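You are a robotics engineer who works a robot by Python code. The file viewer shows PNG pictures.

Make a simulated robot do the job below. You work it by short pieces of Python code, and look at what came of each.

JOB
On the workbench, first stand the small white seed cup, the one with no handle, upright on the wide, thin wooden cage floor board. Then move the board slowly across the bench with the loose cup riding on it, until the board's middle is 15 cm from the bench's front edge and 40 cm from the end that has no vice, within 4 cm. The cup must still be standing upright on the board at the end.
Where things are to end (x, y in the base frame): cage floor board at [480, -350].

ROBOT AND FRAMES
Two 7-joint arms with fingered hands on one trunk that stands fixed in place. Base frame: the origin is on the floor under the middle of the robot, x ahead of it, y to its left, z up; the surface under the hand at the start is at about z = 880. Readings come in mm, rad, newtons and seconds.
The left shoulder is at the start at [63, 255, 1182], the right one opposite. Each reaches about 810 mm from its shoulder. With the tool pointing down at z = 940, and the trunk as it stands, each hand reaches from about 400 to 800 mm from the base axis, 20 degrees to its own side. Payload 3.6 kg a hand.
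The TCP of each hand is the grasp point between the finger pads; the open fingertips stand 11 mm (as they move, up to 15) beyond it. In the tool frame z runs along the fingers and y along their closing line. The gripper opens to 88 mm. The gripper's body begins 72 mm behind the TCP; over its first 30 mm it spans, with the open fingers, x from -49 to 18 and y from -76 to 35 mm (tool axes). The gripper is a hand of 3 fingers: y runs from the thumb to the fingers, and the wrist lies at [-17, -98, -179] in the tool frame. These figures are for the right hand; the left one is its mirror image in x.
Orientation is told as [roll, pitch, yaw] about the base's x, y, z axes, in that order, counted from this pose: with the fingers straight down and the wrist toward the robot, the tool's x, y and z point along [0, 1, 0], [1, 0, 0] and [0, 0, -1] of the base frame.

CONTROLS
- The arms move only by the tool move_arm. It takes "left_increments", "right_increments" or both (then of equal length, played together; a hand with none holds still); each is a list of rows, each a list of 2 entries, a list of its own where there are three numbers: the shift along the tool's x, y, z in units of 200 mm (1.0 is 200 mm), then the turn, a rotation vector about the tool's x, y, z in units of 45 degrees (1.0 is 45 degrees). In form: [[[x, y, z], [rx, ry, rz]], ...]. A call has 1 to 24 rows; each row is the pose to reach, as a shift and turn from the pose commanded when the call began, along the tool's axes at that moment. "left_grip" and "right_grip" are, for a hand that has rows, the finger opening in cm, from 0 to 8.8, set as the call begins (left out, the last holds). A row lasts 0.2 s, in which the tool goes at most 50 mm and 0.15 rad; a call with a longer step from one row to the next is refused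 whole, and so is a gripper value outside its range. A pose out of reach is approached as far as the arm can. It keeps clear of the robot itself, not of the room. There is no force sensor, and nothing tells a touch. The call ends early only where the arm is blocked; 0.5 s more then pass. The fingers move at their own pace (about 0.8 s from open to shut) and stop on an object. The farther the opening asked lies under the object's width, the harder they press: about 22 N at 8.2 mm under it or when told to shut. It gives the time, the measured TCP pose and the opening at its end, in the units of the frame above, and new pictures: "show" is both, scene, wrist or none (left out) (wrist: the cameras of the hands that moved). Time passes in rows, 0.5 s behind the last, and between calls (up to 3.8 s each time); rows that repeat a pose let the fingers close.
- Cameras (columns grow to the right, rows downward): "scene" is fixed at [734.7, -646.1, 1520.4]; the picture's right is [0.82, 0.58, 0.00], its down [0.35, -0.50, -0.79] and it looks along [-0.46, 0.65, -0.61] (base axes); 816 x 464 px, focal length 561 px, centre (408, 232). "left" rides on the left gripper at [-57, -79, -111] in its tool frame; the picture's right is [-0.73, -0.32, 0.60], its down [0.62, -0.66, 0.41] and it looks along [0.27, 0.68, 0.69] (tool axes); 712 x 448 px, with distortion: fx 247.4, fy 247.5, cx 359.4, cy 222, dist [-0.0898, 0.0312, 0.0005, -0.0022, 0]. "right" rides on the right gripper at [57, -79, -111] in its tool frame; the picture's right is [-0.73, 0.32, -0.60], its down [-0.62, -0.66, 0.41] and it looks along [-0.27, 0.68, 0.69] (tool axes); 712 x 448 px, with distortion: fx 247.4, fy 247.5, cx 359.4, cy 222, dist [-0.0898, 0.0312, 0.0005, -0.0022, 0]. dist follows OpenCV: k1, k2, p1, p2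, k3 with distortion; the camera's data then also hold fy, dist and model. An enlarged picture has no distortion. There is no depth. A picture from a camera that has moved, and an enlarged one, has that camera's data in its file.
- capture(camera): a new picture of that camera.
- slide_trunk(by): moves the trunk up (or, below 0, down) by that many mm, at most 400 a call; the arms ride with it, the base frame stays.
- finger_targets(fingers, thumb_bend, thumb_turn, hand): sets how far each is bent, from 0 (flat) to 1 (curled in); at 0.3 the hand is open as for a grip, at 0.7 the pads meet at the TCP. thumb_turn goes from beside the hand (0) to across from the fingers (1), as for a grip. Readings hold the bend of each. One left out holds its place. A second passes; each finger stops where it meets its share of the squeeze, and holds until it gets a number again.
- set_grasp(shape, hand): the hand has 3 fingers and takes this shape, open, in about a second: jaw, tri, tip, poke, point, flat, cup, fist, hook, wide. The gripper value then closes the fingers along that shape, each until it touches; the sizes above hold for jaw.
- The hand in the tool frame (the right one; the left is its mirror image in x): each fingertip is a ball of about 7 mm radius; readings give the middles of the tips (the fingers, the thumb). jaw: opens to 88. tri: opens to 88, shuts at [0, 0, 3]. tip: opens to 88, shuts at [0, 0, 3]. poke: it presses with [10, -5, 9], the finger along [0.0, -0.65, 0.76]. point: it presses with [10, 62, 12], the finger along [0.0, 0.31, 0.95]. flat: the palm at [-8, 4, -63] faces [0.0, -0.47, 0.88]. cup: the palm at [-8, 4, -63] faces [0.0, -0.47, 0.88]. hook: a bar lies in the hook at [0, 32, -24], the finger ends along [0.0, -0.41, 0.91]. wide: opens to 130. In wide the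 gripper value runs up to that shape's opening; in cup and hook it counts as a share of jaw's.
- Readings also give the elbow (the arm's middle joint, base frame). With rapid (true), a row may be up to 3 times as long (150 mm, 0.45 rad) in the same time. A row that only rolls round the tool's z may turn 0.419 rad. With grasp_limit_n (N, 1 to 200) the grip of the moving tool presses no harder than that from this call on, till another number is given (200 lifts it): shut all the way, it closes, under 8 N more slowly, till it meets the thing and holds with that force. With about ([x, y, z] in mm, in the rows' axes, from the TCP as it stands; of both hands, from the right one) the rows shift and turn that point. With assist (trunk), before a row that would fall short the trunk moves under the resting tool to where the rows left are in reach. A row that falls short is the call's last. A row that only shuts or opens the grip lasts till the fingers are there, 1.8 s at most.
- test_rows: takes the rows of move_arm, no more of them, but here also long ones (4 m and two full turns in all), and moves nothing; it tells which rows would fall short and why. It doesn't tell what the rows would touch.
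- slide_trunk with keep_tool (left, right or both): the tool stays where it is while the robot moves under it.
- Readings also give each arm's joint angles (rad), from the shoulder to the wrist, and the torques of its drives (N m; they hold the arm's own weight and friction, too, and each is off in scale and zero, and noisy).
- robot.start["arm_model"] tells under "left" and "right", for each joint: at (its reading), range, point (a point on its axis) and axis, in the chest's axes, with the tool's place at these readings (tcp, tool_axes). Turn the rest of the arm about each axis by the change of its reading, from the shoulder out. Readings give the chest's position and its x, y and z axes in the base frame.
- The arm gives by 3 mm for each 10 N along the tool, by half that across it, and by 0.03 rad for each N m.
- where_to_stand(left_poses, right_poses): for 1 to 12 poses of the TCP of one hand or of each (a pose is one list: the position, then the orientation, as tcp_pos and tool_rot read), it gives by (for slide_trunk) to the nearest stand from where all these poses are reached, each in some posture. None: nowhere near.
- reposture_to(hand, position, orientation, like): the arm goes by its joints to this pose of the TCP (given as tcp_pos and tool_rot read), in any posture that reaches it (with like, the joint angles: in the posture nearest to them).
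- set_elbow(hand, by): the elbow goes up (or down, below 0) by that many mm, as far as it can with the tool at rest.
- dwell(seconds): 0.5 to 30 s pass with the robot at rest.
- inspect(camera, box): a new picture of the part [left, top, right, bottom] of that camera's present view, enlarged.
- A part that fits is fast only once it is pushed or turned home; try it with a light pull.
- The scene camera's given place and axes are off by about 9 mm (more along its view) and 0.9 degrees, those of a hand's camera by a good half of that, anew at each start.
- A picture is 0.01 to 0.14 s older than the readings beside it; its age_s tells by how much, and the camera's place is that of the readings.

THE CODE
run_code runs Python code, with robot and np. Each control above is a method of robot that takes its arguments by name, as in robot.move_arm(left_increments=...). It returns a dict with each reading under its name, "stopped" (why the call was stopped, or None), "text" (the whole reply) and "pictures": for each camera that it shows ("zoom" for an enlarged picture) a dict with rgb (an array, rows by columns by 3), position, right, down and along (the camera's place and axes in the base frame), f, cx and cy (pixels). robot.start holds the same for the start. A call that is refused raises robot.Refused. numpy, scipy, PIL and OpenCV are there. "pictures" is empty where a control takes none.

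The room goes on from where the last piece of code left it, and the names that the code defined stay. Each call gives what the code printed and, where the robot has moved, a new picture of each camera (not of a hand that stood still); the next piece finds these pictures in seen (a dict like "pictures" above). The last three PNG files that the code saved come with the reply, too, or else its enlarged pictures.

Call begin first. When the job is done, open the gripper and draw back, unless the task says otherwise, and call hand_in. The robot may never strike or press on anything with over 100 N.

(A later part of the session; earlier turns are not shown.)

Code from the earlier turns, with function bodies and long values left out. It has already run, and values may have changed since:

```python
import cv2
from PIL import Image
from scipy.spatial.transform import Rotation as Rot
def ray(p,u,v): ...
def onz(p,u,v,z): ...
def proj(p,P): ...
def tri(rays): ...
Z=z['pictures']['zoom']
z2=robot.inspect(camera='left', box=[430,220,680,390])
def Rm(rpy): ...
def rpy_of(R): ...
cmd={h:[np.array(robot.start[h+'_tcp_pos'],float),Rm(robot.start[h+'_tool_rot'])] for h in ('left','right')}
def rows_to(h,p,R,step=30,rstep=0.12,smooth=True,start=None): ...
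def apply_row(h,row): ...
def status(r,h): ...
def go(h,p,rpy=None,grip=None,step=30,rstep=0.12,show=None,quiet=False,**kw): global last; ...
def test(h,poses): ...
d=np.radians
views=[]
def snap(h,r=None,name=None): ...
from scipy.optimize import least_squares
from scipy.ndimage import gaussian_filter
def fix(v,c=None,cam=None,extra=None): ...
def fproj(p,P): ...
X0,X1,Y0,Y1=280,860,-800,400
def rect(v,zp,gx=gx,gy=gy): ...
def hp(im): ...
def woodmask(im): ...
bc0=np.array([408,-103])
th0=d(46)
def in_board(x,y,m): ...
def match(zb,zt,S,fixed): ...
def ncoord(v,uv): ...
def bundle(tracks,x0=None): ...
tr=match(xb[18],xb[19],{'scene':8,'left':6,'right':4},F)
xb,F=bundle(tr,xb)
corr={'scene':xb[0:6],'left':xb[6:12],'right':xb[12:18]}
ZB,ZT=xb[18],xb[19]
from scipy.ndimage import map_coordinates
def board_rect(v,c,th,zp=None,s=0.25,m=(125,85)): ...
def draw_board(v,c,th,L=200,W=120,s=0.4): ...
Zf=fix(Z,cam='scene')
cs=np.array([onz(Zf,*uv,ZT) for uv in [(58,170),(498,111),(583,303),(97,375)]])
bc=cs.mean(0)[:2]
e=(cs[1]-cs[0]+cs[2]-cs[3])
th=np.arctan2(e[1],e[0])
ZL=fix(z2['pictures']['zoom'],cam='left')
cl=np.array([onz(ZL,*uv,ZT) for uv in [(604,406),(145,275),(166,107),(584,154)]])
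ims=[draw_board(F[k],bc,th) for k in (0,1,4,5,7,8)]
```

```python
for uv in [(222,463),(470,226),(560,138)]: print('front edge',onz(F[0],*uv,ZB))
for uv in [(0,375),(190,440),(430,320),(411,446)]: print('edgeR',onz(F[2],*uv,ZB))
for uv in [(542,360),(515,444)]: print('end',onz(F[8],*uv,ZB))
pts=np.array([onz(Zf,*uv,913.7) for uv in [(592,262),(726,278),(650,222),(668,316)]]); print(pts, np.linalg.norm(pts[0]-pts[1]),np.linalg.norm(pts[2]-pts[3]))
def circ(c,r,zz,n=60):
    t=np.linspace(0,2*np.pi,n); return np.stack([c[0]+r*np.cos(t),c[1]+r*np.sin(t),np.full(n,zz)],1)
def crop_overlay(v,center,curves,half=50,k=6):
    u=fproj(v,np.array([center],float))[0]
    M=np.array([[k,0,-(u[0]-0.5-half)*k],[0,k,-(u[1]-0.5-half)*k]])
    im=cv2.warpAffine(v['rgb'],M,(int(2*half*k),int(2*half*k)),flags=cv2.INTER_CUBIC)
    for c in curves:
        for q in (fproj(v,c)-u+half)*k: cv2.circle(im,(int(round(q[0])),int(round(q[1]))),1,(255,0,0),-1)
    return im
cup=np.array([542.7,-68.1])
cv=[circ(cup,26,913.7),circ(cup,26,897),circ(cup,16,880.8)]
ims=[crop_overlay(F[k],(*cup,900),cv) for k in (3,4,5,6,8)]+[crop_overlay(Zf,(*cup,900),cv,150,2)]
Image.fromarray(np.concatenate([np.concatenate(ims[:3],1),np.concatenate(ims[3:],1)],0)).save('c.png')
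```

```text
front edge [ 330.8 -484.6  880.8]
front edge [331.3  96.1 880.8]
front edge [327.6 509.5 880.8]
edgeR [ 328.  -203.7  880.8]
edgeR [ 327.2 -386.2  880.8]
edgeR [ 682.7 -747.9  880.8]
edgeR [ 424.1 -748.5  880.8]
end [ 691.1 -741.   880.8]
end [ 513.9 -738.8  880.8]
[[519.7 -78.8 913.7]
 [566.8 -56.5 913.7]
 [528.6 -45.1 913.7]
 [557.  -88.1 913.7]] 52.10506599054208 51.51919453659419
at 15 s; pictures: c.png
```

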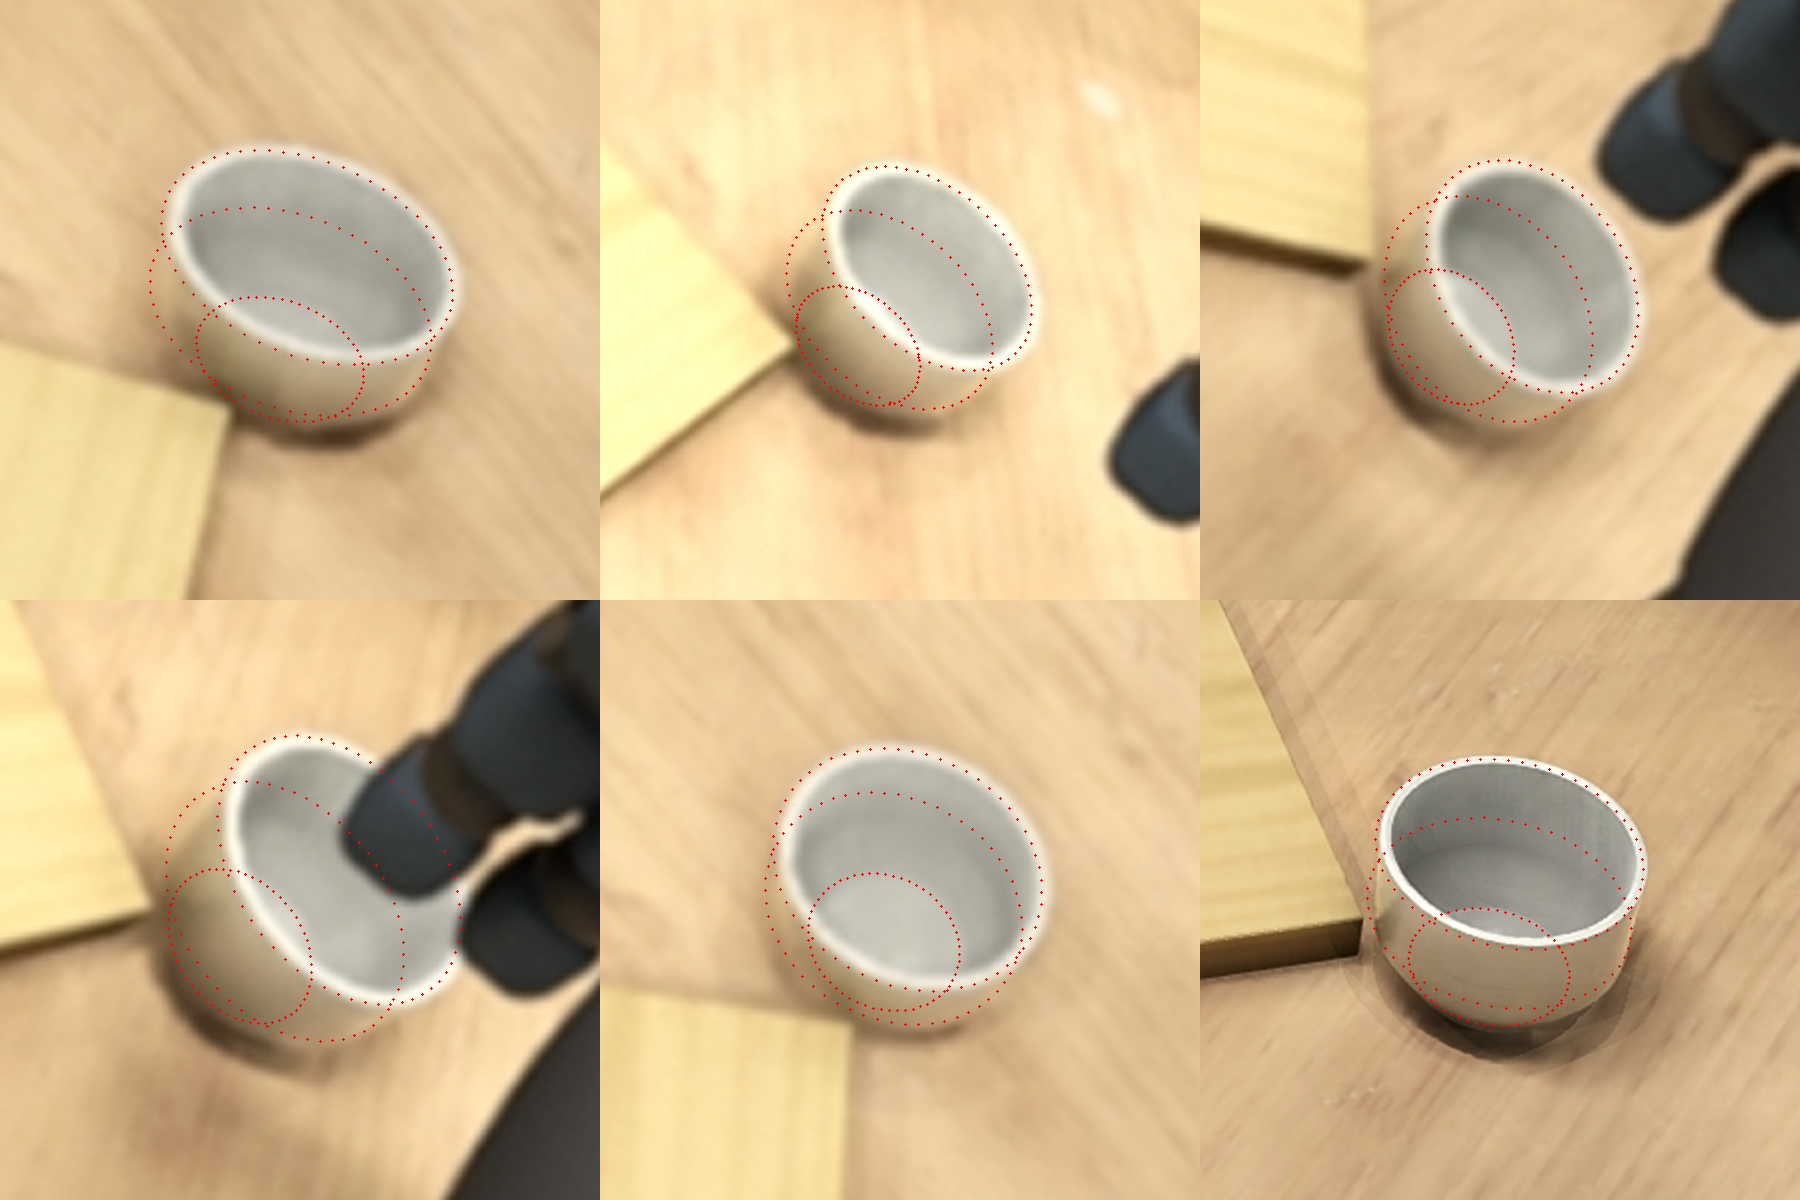

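```python
hold=[[[0,0,0],[0,0,0]]]
r=robot.set_grasp(shape='wide',hand='right'); print(r['right_opening'],r['right_fingertips'],r['right_bend'])
v=robot.capture(camera='right')['pictures']['right']; Image.fromarray(v['rgb']).save('wide.png')
z=robot.inspect(camera='scene',box=[320,200,520,340]); Image.fromarray(z['pictures']['zoom']['rgb']).save('wide_s.png')
for g in (13.0,12.0,11.2):
    r=robot.move_arm(right_increments=hold,right_grip=g); print(g,r['right_opening'],r['right_fingertips'],r['right_bend'])
r=robot.set_grasp(shape='jaw',hand='right'); print(r['right_opening'],r['right_fingertips'],r['right_bend'])
for g in (7.4,5.2,4.4,8.0):
    r=robot.move_arm(right_increments=hold,right_grip=g); print(g,r['right_opening'],r['right_fingertips'],r['right_bend'])
last=r
```

```text
128.9 [[9.9, 71.3, -10.9], [-9.5, 71.4, -10.2], [0.4, -71.0, -12.1]] [0.16, 0.0, 1.0]
13.0 129.8 [[9.9, 72.4, -11.1], [-10.0, 71.8, -11.1], [0.2, -71.9, -13.1]] [0.15, 0.0, 1.0]
12.0 120.0 [[10.7, 67.2, -7.8], [-9.8, 67.8, -6.9], [0.3, -66.9, -7.9]] [0.19, 0.0, 1.0]
11.2 112.6 [[10.1, 62.1, -3.7], [-9.9, 62.3, -3.5], [-0.6, -62.2, -5.0]] [0.22, 0.0, 1.0]
82.9 [[9.9, 51.5, 2.8], [-9.8, 50.8, 3.2], [0.5, -51.7, 0.4]] [0.3, 0.26, 0.97]
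7.4 73.1 [[9.3, 44.9, 2.6], [-10.0, 45.0, 3.4], [-0.2, -44.3, 3.3]] [0.36, 0.37, 0.98]
5.2 51.1 [[9.6, 33.2, 3.8], [-9.3, 33.1, 2.7], [0.2, -32.9, 3.0]] [0.47, 0.47, 1.0]
4.4 39.3 [[9.9, 28.0, 3.0], [-9.8, 28.3, 3.1], [-0.1, -25.2, 1.9]] [0.52, 0.53, 1.0]
8.0 77.0 [[9.0, 46.8, 3.4], [-10.1, 46.8, 2.8], [0.3, -48.2, 2.0]] [0.34, 0.36, 0.98]
at 23 s; pictures: scene, right, wide.png, wide_s.png
```

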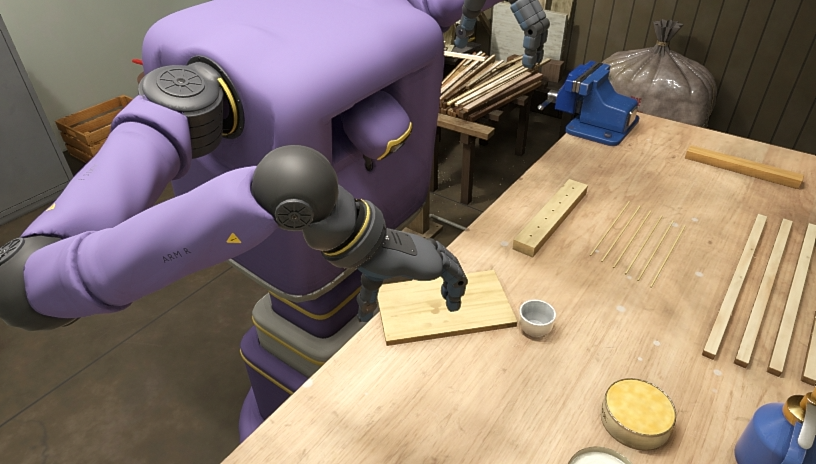

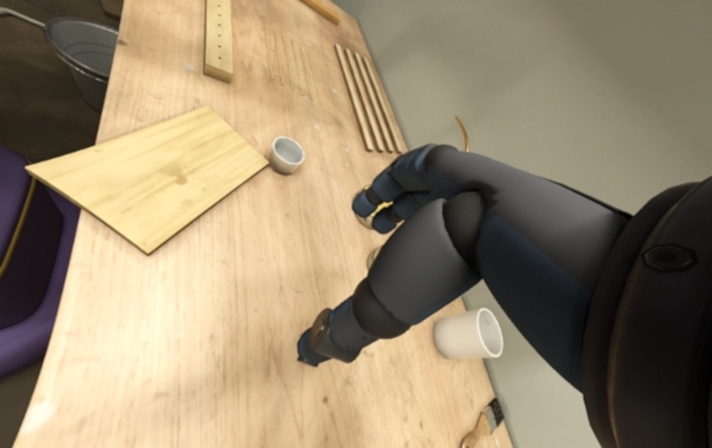

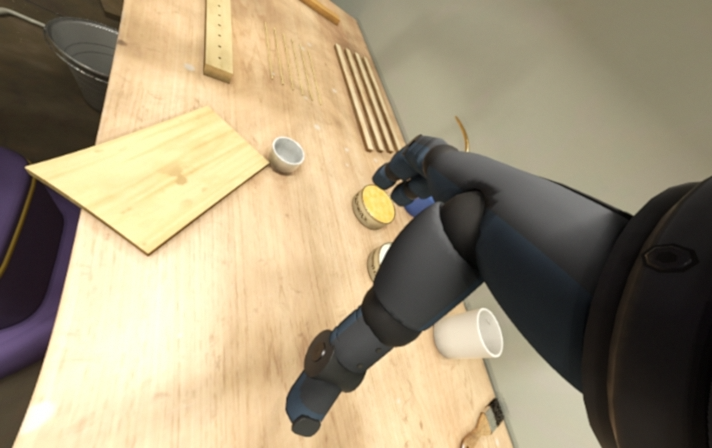

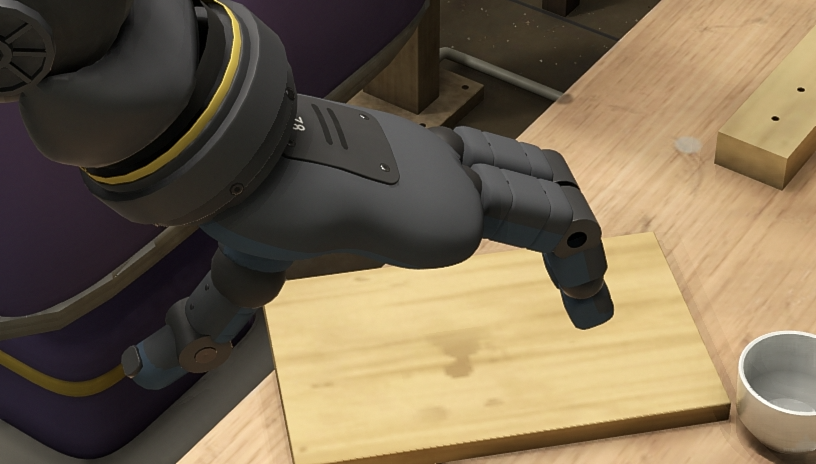

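```python
cup=np.array([543.2,-67.8]); YC=d(80)
def settle(h,p,rpy,n=1,tol=0.7):
    # take out the small steady offset between the commanded and the measured pose
    global last
    for _ in range(n):
        e=np.array(p,float)-np.array(last[h+'_tcp_pos'])
        if np.linalg.norm(e)<tol: break
        rows=rows_to(h,cmd[h][0]+e,cmd[h][1]); rows=rows+[rows[-1]]
        last=robot.move_arm(**{h+'_increments':rows}); apply_row(h,rows[-1])
    status(last,h); return last
r=go('right',(*cup,1010),(0,0,YC),grip=8.4)
r=go('right',(*cup,945),(0,0,YC),step=15)
r=settle('right',(*cup,945),None)
v=fix(snap('right',r))
im=crop_overlay(v,(*cup,905),[circ(cup,26,913.6)],half=100,k=4)
Image.fromarray(im).save('c.png')
print(r['right_fingertips'],r['right_opening'])
```

```text
right t 24.9 pos [543.4, -66.6, 1011.9] rot [-0.001, 0.0, 1.393] open 80.2 stopped None
right t 26.2 pos [541.8, -67.2, 947.6] rot [0.001, -0.002, 1.401] open 80.2 stopped None
right t 26.8 pos [543.4, -67.5, 943.1] rot [0.001, -0.002, 1.401] open 80.2 stopped None
[[10.0, 49.7, 3.5], [-10.6, 48.9, 3.0], [0.0, -49.6, 2.1]] 80.2
at 27 s; pictures: scene, right, c.png
```

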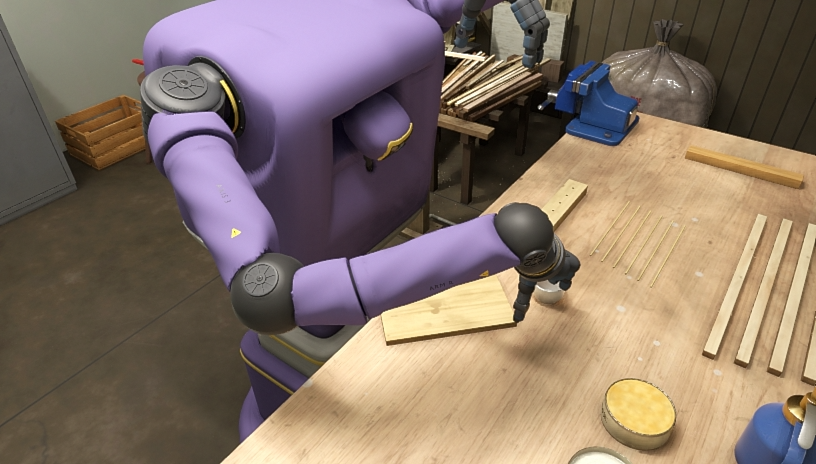

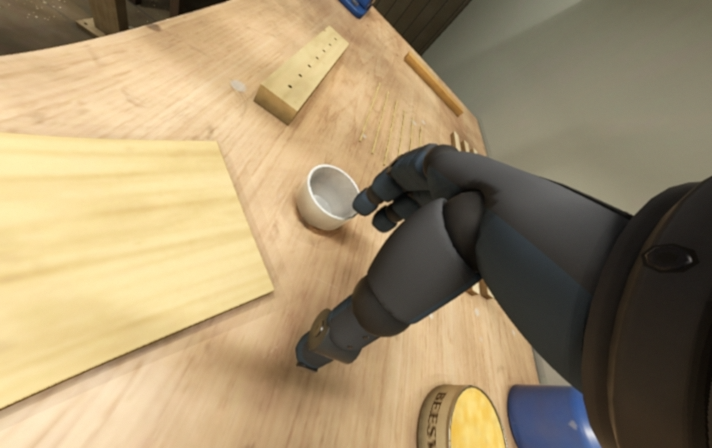

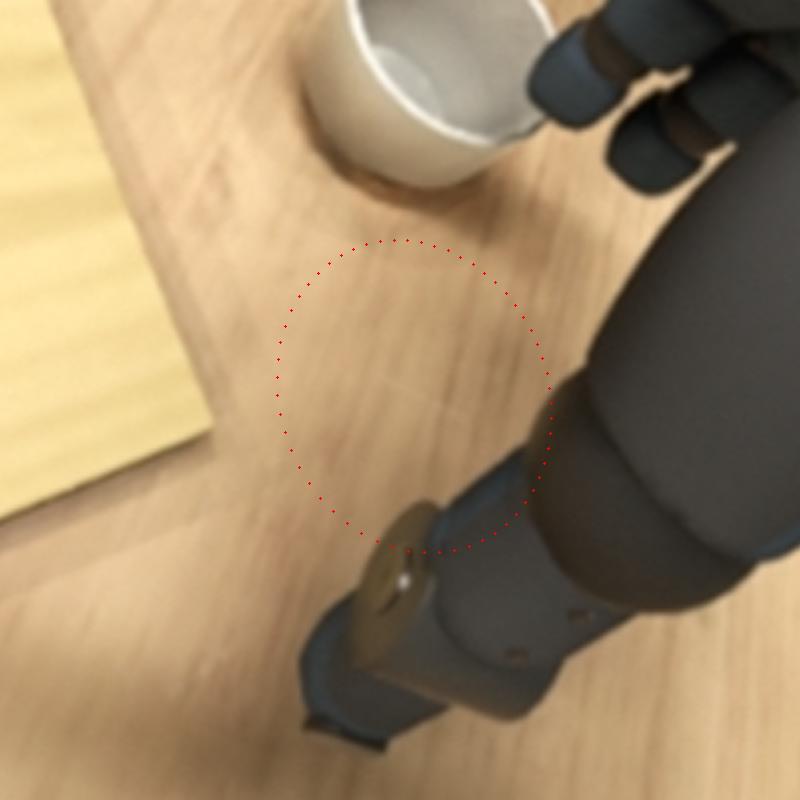

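```python
v_low=v
print('cup from low view',onz(v_low,333,192,913.6))
print('C',onz(v_low,273,290,ZT),'B',onz(v_low,216,141,ZT))
r=go('right',(543,-68,1000),step=15)
r=go('right',(520,-130,1010),(0,0,d(70)))
r=robot.dwell(seconds=1.0); last=r
v1=fix(snap('right',r)); vl=fix(snap('left',r)); vs=fix(snap('scene',r))
ims=[rect(w,ZB)[450:1000,:480] for w in (F[0],vs,v1,vl)]
Image.fromarray(np.concatenate(ims,1)).save('rect.png')
Image.fromarray(vl['rgb']).save('left.png')
```

```text
cup from low view [525.8   3.8 913.6]
C [517.4 -81.  892.8] B [433.    0.9 892.8]
right t 28.0 pos [540.9, -67.0, 1000.7] rot [-0.001, -0.002, 1.401] open 80.2 stopped None
right t 28.9 pos [519.6, -131.2, 1010.6] rot [0.0, -0.003, 1.219] open 80.2 stopped None
at 30 s; pictures: scene, right, rect.png, left.png
```

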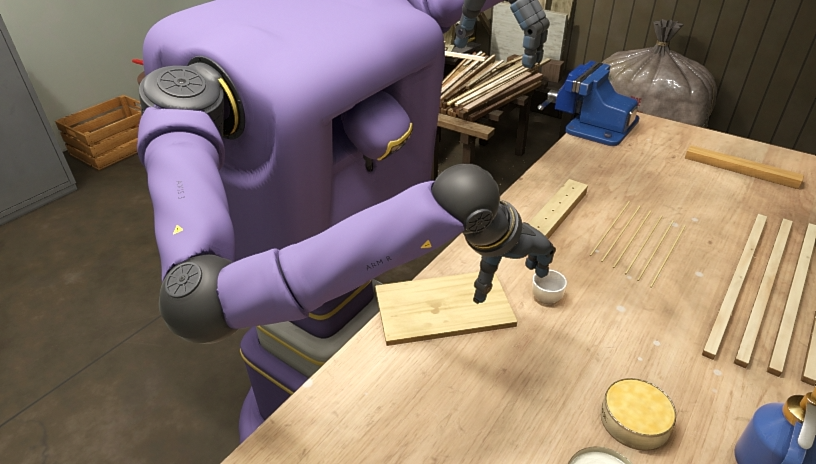

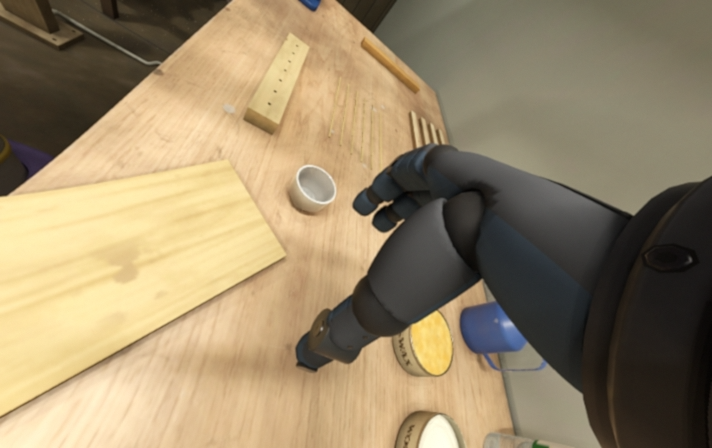

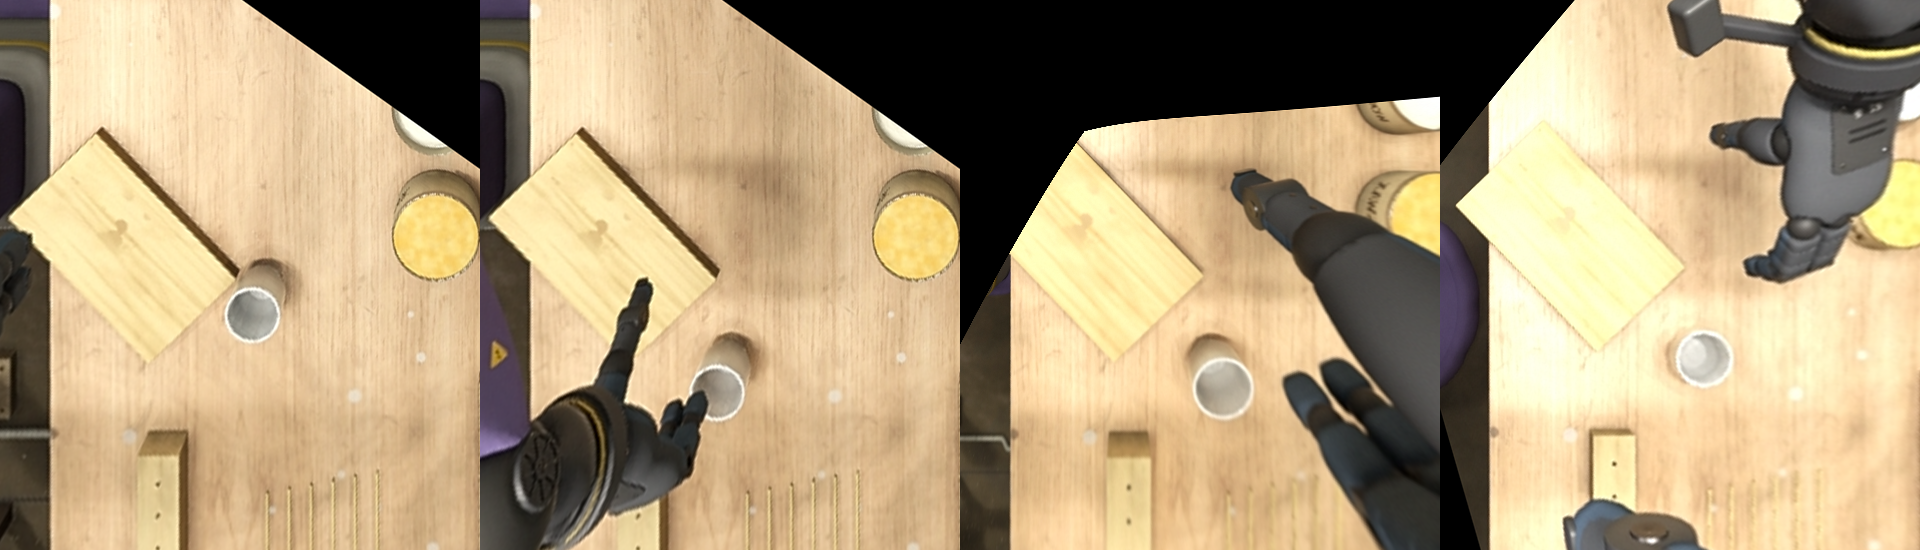

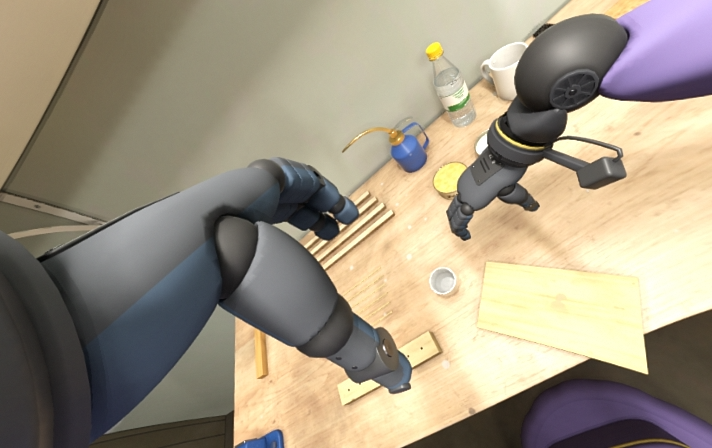

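```python
def fit_rim(v,c0,zr,r=25.0,span=8):
    # the white rim is a bright, unsaturated ring: find the centre that fits it best
    im=v['rgb'].astype(np.float32); w=gaussian_filter(im.min(2),0.6)
    t=np.linspace(0,2*np.pi,90,endpoint=False); cs=np.stack([np.cos(t),np.sin(t)],1)
    def sc(c):
        def s(rr):
            u=fproj(v,np.c_[c+rr*cs,np.full(90,zr)])-0.5
            return map_coordinates(w,[u[:,1],u[:,0]],order=1)
        a=s(r); return np.clip(a-np.maximum(s(r-3),s(r+3)),-15,40).mean()
    best=np.array(c0,float)
    for st,sp in((1,span),(0.2,1.2)):
        g=[best+[a,b] for a in np.arange(-sp,sp+1e-6,st) for b in np.arange(-sp,sp+1e-6,st)]
        ss=[sc(c) for c in g]; best=g[int(np.argmax(ss))]
    return best,round(float(max(ss)),1)
for w in (v_low,v1,vl,vs): print(fit_rim(w,(527,5),913.5))
cup=fit_rim(v1,(527,5),913.5)[0]
r=go('right',(*cup,1000),(0,0,YC),grip=8.8)
r=go('right',(*cup,950),(0,0,YC),step=12)
r=robot.dwell(seconds=0.5); last=r; status(r,'right')
v=fix(snap('right',r)); print(fit_rim(v,cup,913.5))
Image.fromarray(crop_overlay(v,(*cup,905),[circ(cup,26,913.6)],half=100,k=4)).save('c.png')
```

```text
(array([527.8,   7. ]), 27.1)
(array([529.4,   7.4]), 34.1)
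(array([530.6,   2.4]), 21.2)
(array([527.4,   7. ]), 29.4)
right t 31.5 pos [530.0, 7.9, 1001.5] rot [0.002, 0.001, 1.394] open 80.2 stopped None
right t 33.2 pos [529.7, 8.5, 950.0] rot [0.001, 0.002, 1.391] open 80.2 stopped None
right t 34.0 pos [529.6, 8.5, 950.4] rot [0.001, 0.002, 1.391] open 80.2 stopped None
(array([529. ,   7.2]), 28.2)
at 35 s; pictures: scene, right, c.png
```

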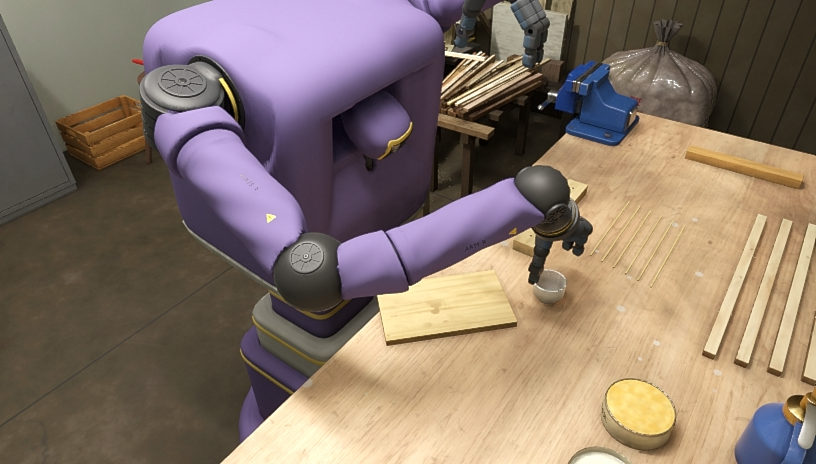

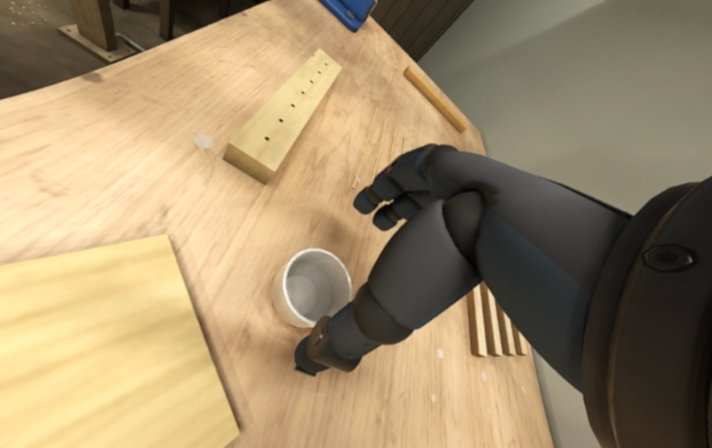

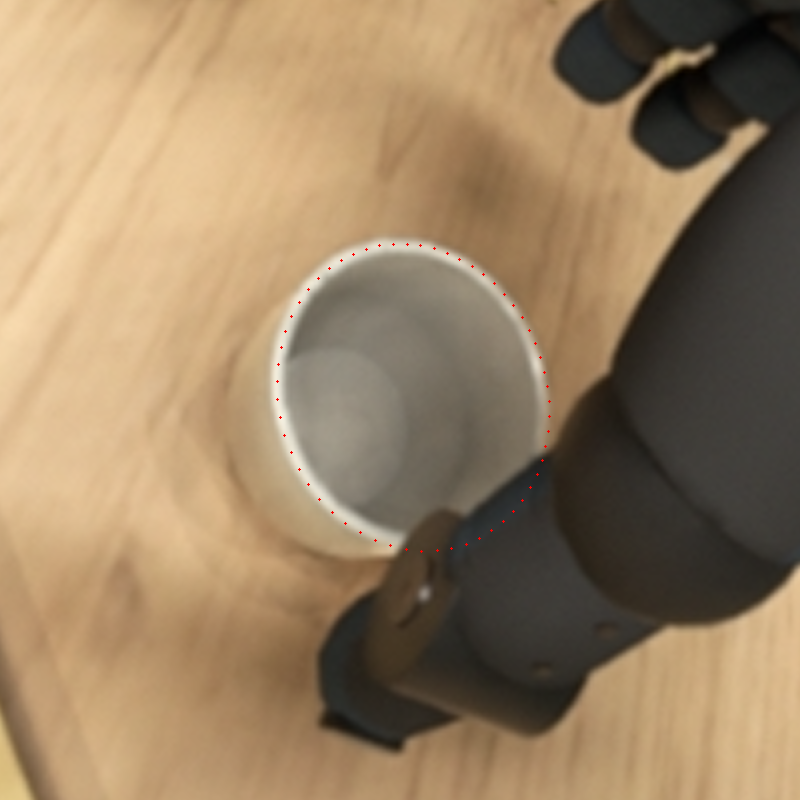

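```python
cup=np.array([529.0,7.2])
r=go('right',cmd['right'][0]+np.array([*cup,906])-np.array(last['right_tcp_pos']),step=7)
r=robot.dwell(seconds=0.5); last=r; status(r,'right'); print(r['right_fingertips'])
v=fix(snap('right',r)); c,s=fit_rim(v,cup,913.5); print(c,s)
Image.fromarray(v['rgb']).save('pre.png')
if np.linalg.norm(c-cup)<3 and s>12:
    r=robot.move_arm(right_increments=hold*6,right_grip=3.8,grasp_limit_n=9); last=r
    status(r,'right'); print(r['right_fingertips'],r['right_bend'])
    z=robot.inspect(camera='scene',box=[480,220,620,320]); Image.fromarray(z['pictures']['zoom']['rgb']).save('zs.png')
```

```text
right t 38.6 pos [529.0, 7.4, 905.7] rot [0.001, 0.002, 1.391] open 80.2 stopped None
right t 39.4 pos [528.9, 7.6, 905.9] rot [0.001, 0.002, 1.391] open 80.2 stopped None
[[9.7, 50.5, 3.3], [-10.1, 51.4, 2.8], [0.4, -52.4, 1.8]]
[529.8   5.8] 19.3
right t 43.0 pos [529.0, 7.5, 905.8] rot [0.001, 0.002, 1.391] open 43.9 stopped None
[[10.1, 29.7, 4.7], [-9.9, 30.0, 3.6], [-0.4, -30.2, 3.0]] [0.49, 0.51, 1.0]
at 43 s; pictures: scene, right, pre.png, zs.png
```

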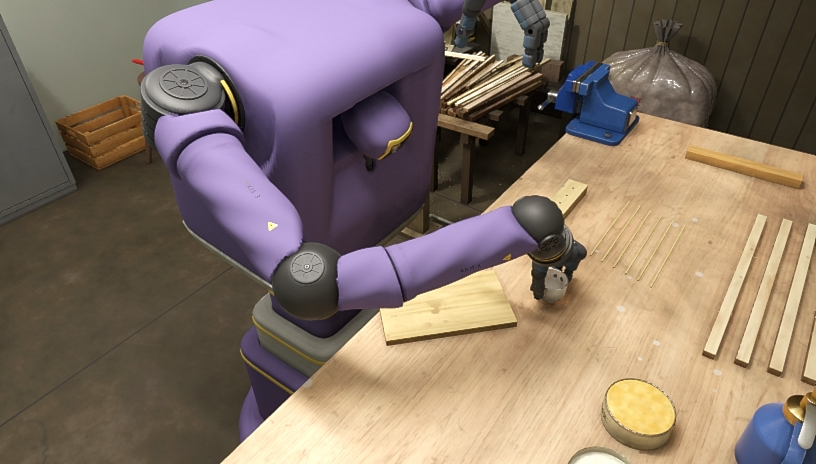

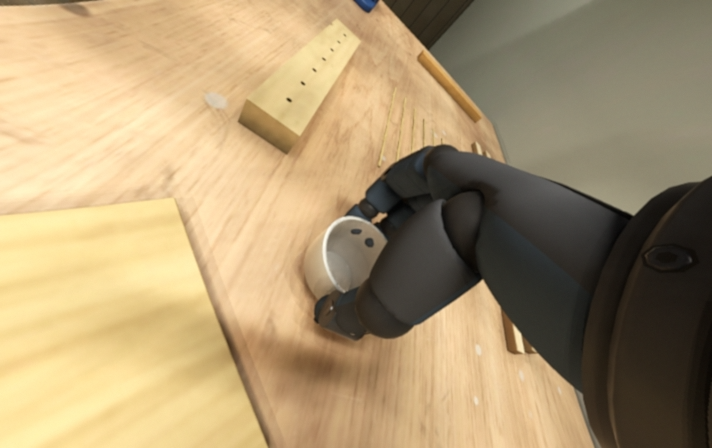

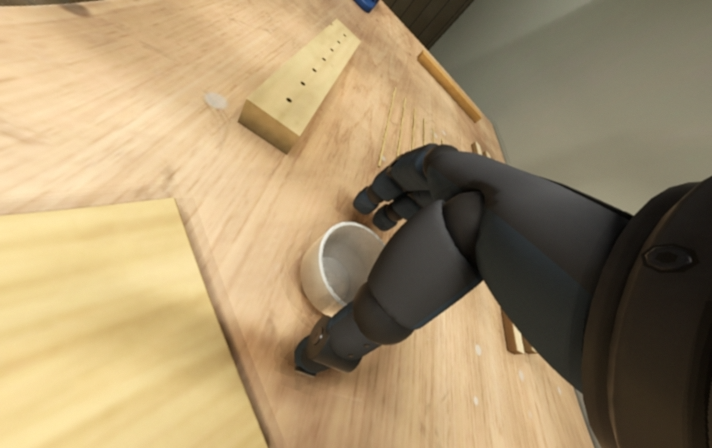

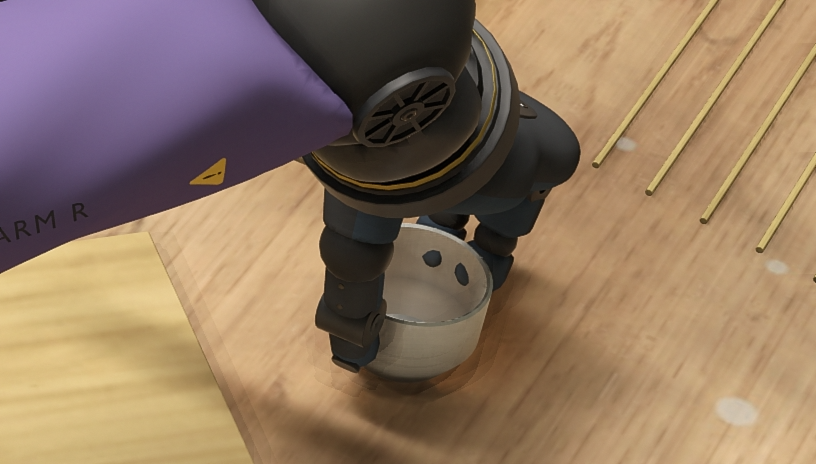

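```python
zg=last['right_tcp_pos'][2]
vg=fix(snap('right',last)); print('rim before lift',fit_rim(vg,cup,913.5))
r=go('right',cmd['right'][0]+[0,0,45],step=6)
r=robot.dwell(seconds=0.5); last=r; status(r,'right'); print(r['right_fingertips'])
vh=fix(snap('right',r)); print('rim lifted',fit_rim(vh,cup,913.5+r['right_tcp_pos'][2]-zg))
z=robot.inspect(camera='scene',box=[480,200,640,320]); Image.fromarray(z['pictures']['zoom']['rgb']).save('zs.png')
a=np.concatenate([cv2.resize(w['rgb'][190:350,270:430],None,fx=4,fy=4,interpolation=cv2.INTER_CUBIC) for w in (vg,vh)],1); Image.fromarray(a).save('c.png')
```

```text
rim before lift (array([530.2,  10.6]), 16.8)
right t 45.3 pos [528.7, 7.3, 950.7] rot [0.001, 0.002, 1.391] open 43.9 stopped None
right t 45.8 pos [528.6, 7.3, 950.5] rot [0.001, 0.002, 1.391] open 43.9 stopped None
[[10.1, 29.7, 4.7], [-9.9, 30.0, 3.6], [-0.4, -30.2, 3.0]]
rim lifted (array([527.8,  11.4]), 18.9)
at 46 s; pictures: scene, right, zs.png, c.png
```

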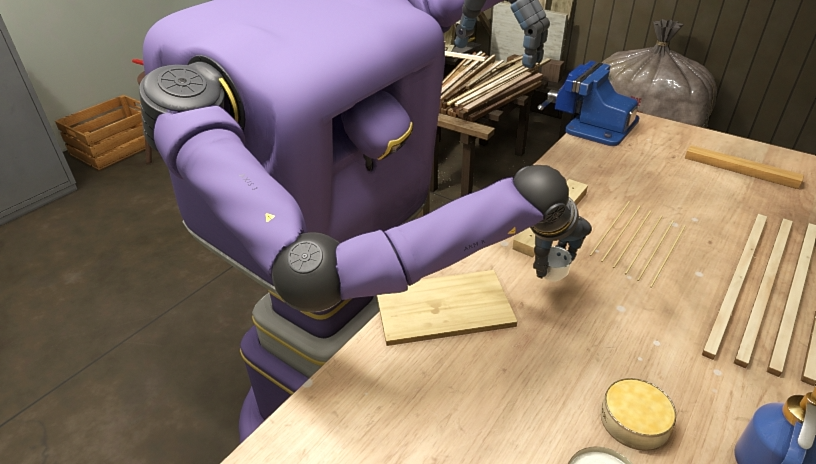

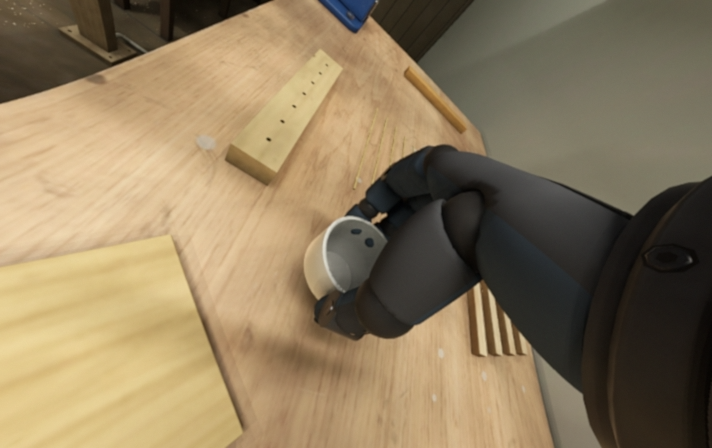

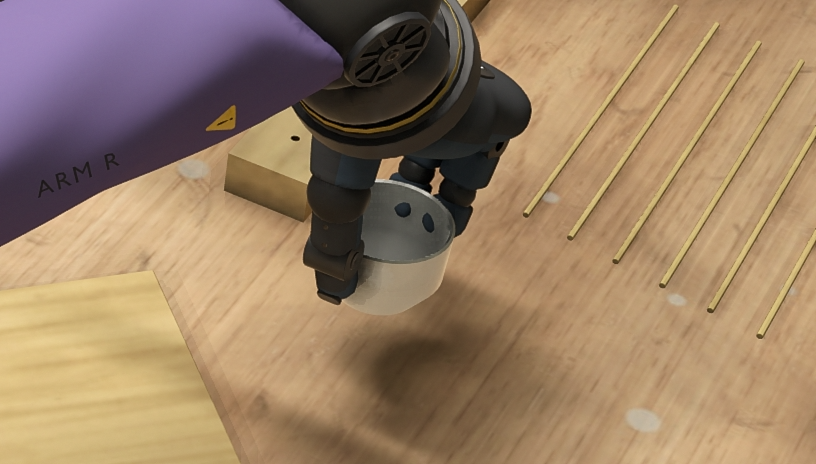

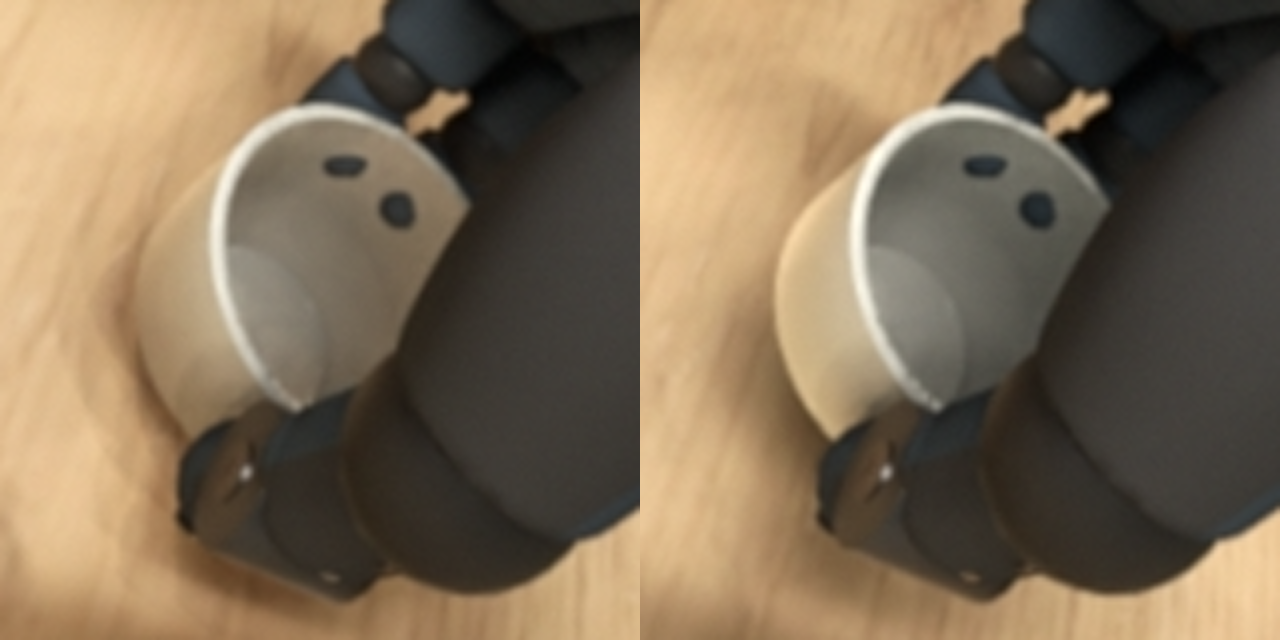

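```python
tgt=np.array([404.5,-118.5])
r=go('right',cmd['right'][0]+np.array([*tgt,950])-np.array(last['right_tcp_pos']),step=12)
r=robot.dwell(seconds=0.5); last=r; status(r,'right'); print(r['right_fingertips'])
v=fix(snap('right',r)); vl=fix(snap('left',r)); vs=fix(snap('scene',r))
Image.fromarray(np.concatenate([draw_board(w,bc,th) for w in (v,vl,vs)],1)).save('b.png')
```

```text
right t 49.4 pos [404.0, -119.8, 950.3] rot [0.001, 0.0, 1.391] open 43.9 stopped None
right t 49.9 pos [404.1, -119.9, 950.4] rot [0.001, 0.002, 1.391] open 43.9 stopped None
[[10.1, 29.7, 4.7], [-9.9, 30.0, 3.6], [-0.4, -30.2, 3.0]]
at 50 s; pictures: scene, right, b.png
```

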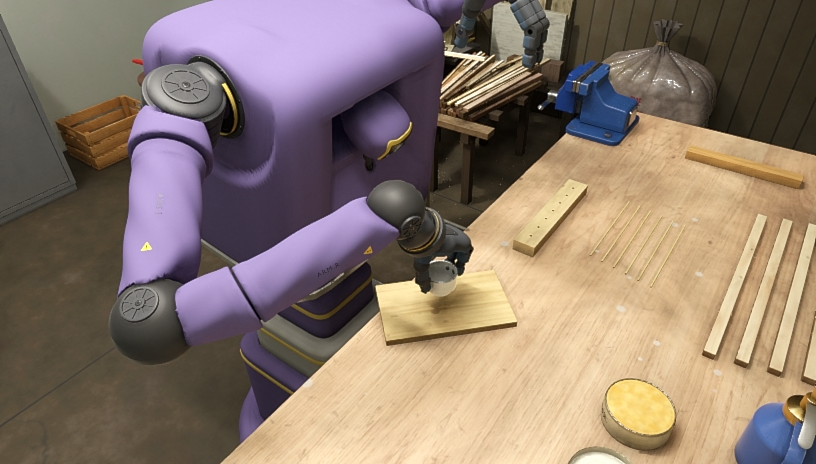

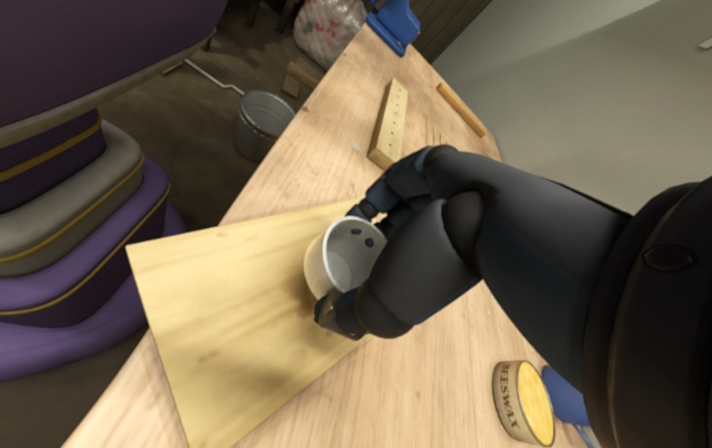

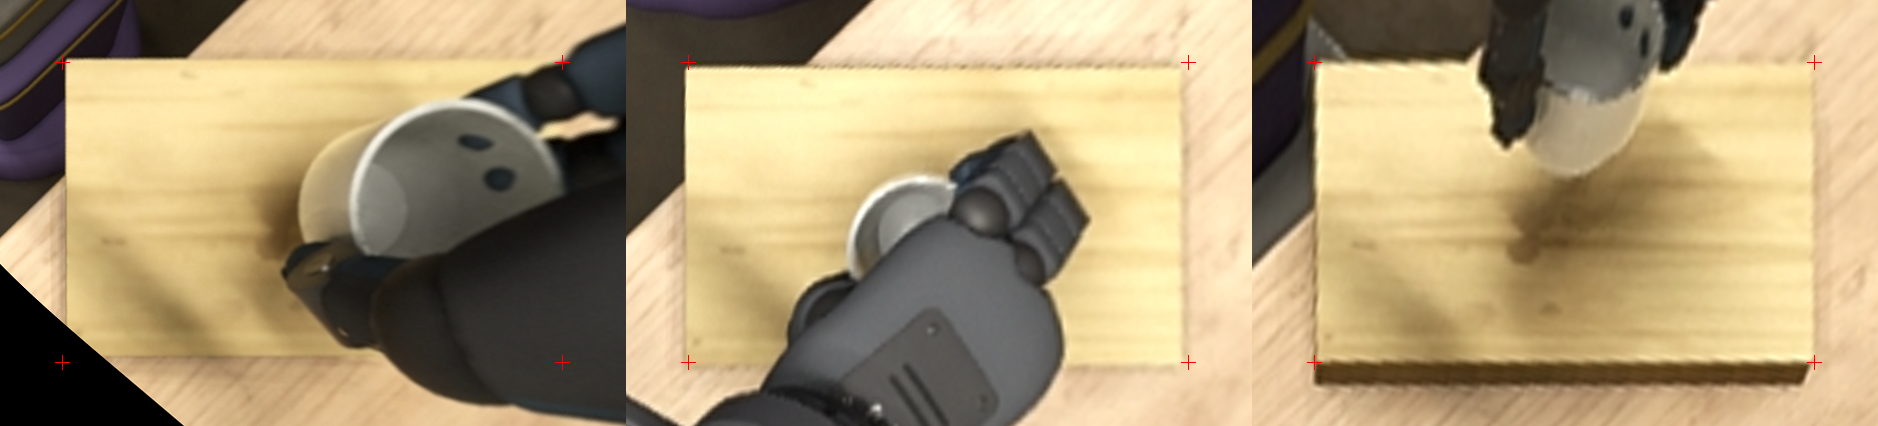

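```python
r=go('right',cmd['right'][0]+np.array([*tgt,924])-np.array(last['right_tcp_pos']),step=5)
print(r['right_joint torques'])
r=go('right',cmd['right'][0]+[0,0,zg+11.5-last['right_tcp_pos'][2]],step=1.5)
r=robot.dwell(seconds=0.5); last=r; status(r,'right'); print(r['right_joint torques'],r['right_fingertips'],cmd['right'][0])
vp=fix(snap('right',r))
z=robot.inspect(camera='scene',box=[370,230,530,350]); Image.fromarray(z['pictures']['zoom']['rgb']).save('zs.png')
a=np.concatenate([cv2.resize(w['rgb'][190:350,270:430],None,fx=4,fy=4,interpolation=cv2.INTER_CUBIC) for w in (vh,vp)],1); Image.fromarray(a).save('c.png')
```

```text
right t 51.3 pos [404.7, -117.3, 924.0] rot [0.002, 0.003, 1.395] open 43.9 stopped None
[8.73, 2.34, 4.1, 1.67, 0.16, 0.34, 0.04]
right t 52.7 pos [403.8, -118.0, 918.4] rot [0.004, 0.002, 1.392] open 43.9 stopped None
right t 53.2 pos [403.8, -118.0, 918.5] rot [0.002, 0.002, 1.392] open 43.9 stopped None
[9.19, 2.07, 4.36, 1.78, 0.22, 0.32, 0.01] [[10.1, 29.7, 4.7], [-9.9, 30.0, 3.6], [-0.4, -30.2, 3.0]] [ 405.1 -118.3  917. ]
at 53 s; pictures: scene, right, zs.png, c.png
```

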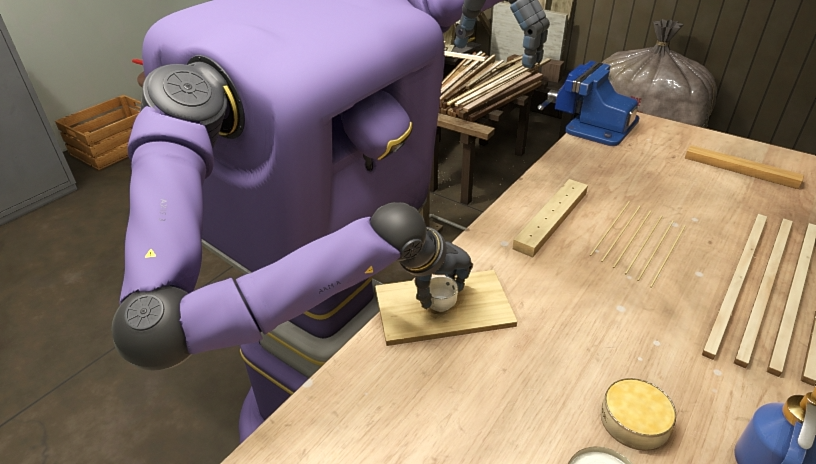

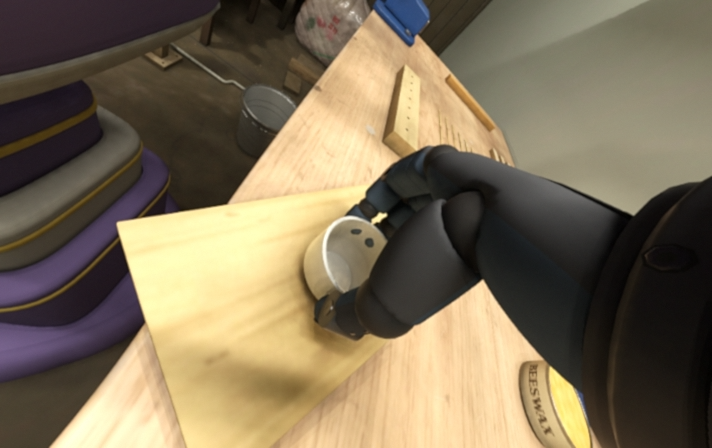

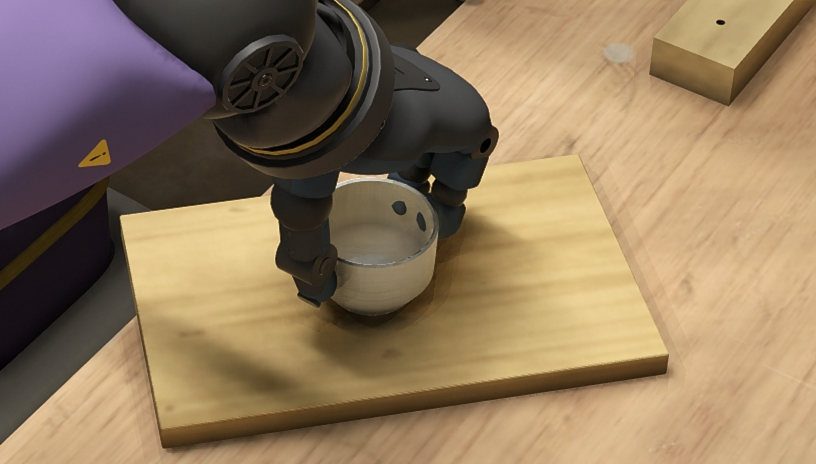

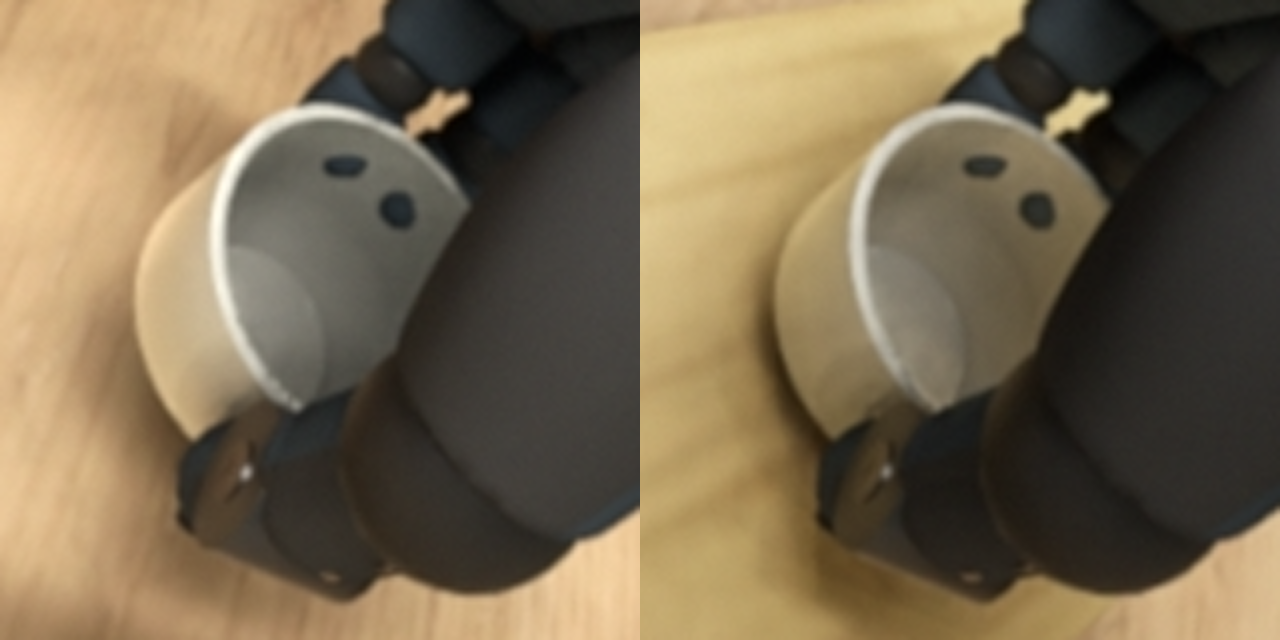

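```python
r=go('right',cmd['right'][0]+[0,0,-1.5],step=0.75); print(r['right_joint torques'],r['right_fingertips'])
r=robot.move_arm(right_increments=hold*4,right_grip=5.8); last=r; status(r,'right')
r=robot.move_arm(right_increments=hold*4,right_grip=8.4); last=r; status(r,'right'); print(r['right_fingertips'])
r=go('right',cmd['right'][0]+[0,0,75],step=8)
z=robot.inspect(camera='scene',box=[370,230,530,350]); Image.fromarray(z['pictures']['zoom']['rgb']).save('zs.png')
v=fix(snap('right',r)); print(fit_rim(v,tgt+[0.5,3.5],925.5))
```

```text
right t 54.1 pos [403.6, -117.6, 917.9] rot [0.002, 0.0, 1.392] open 43.9 stopped None
[8.37, 1.68, 3.55, 1.27, 0.19, 0.1, -0.06] [[9.7, 30.2, 2.8], [-10.2, 29.6, 2.9], [-0.4, -30.2, 3.0]]
right t 55.6 pos [404.9, -118.4, 916.8] rot [0.002, 0.002, 1.392] open 58.7 stopped None
right t 57.0 pos [404.9, -118.5, 916.8] rot [0.002, 0.002, 1.392] open 80.5 stopped None
[[9.6, 49.1, 3.6], [-9.7, 49.3, 4.0], [-0.2, -50.4, 2.2]]
right t 59.5 pos [401.8, -119.1, 991.4] rot [0.004, 0.002, 1.392] open 80.5 stopped None
(array([ 404.4, -115.6]), 34.3)
at 59 s; pictures: scene, right, zs.png
```

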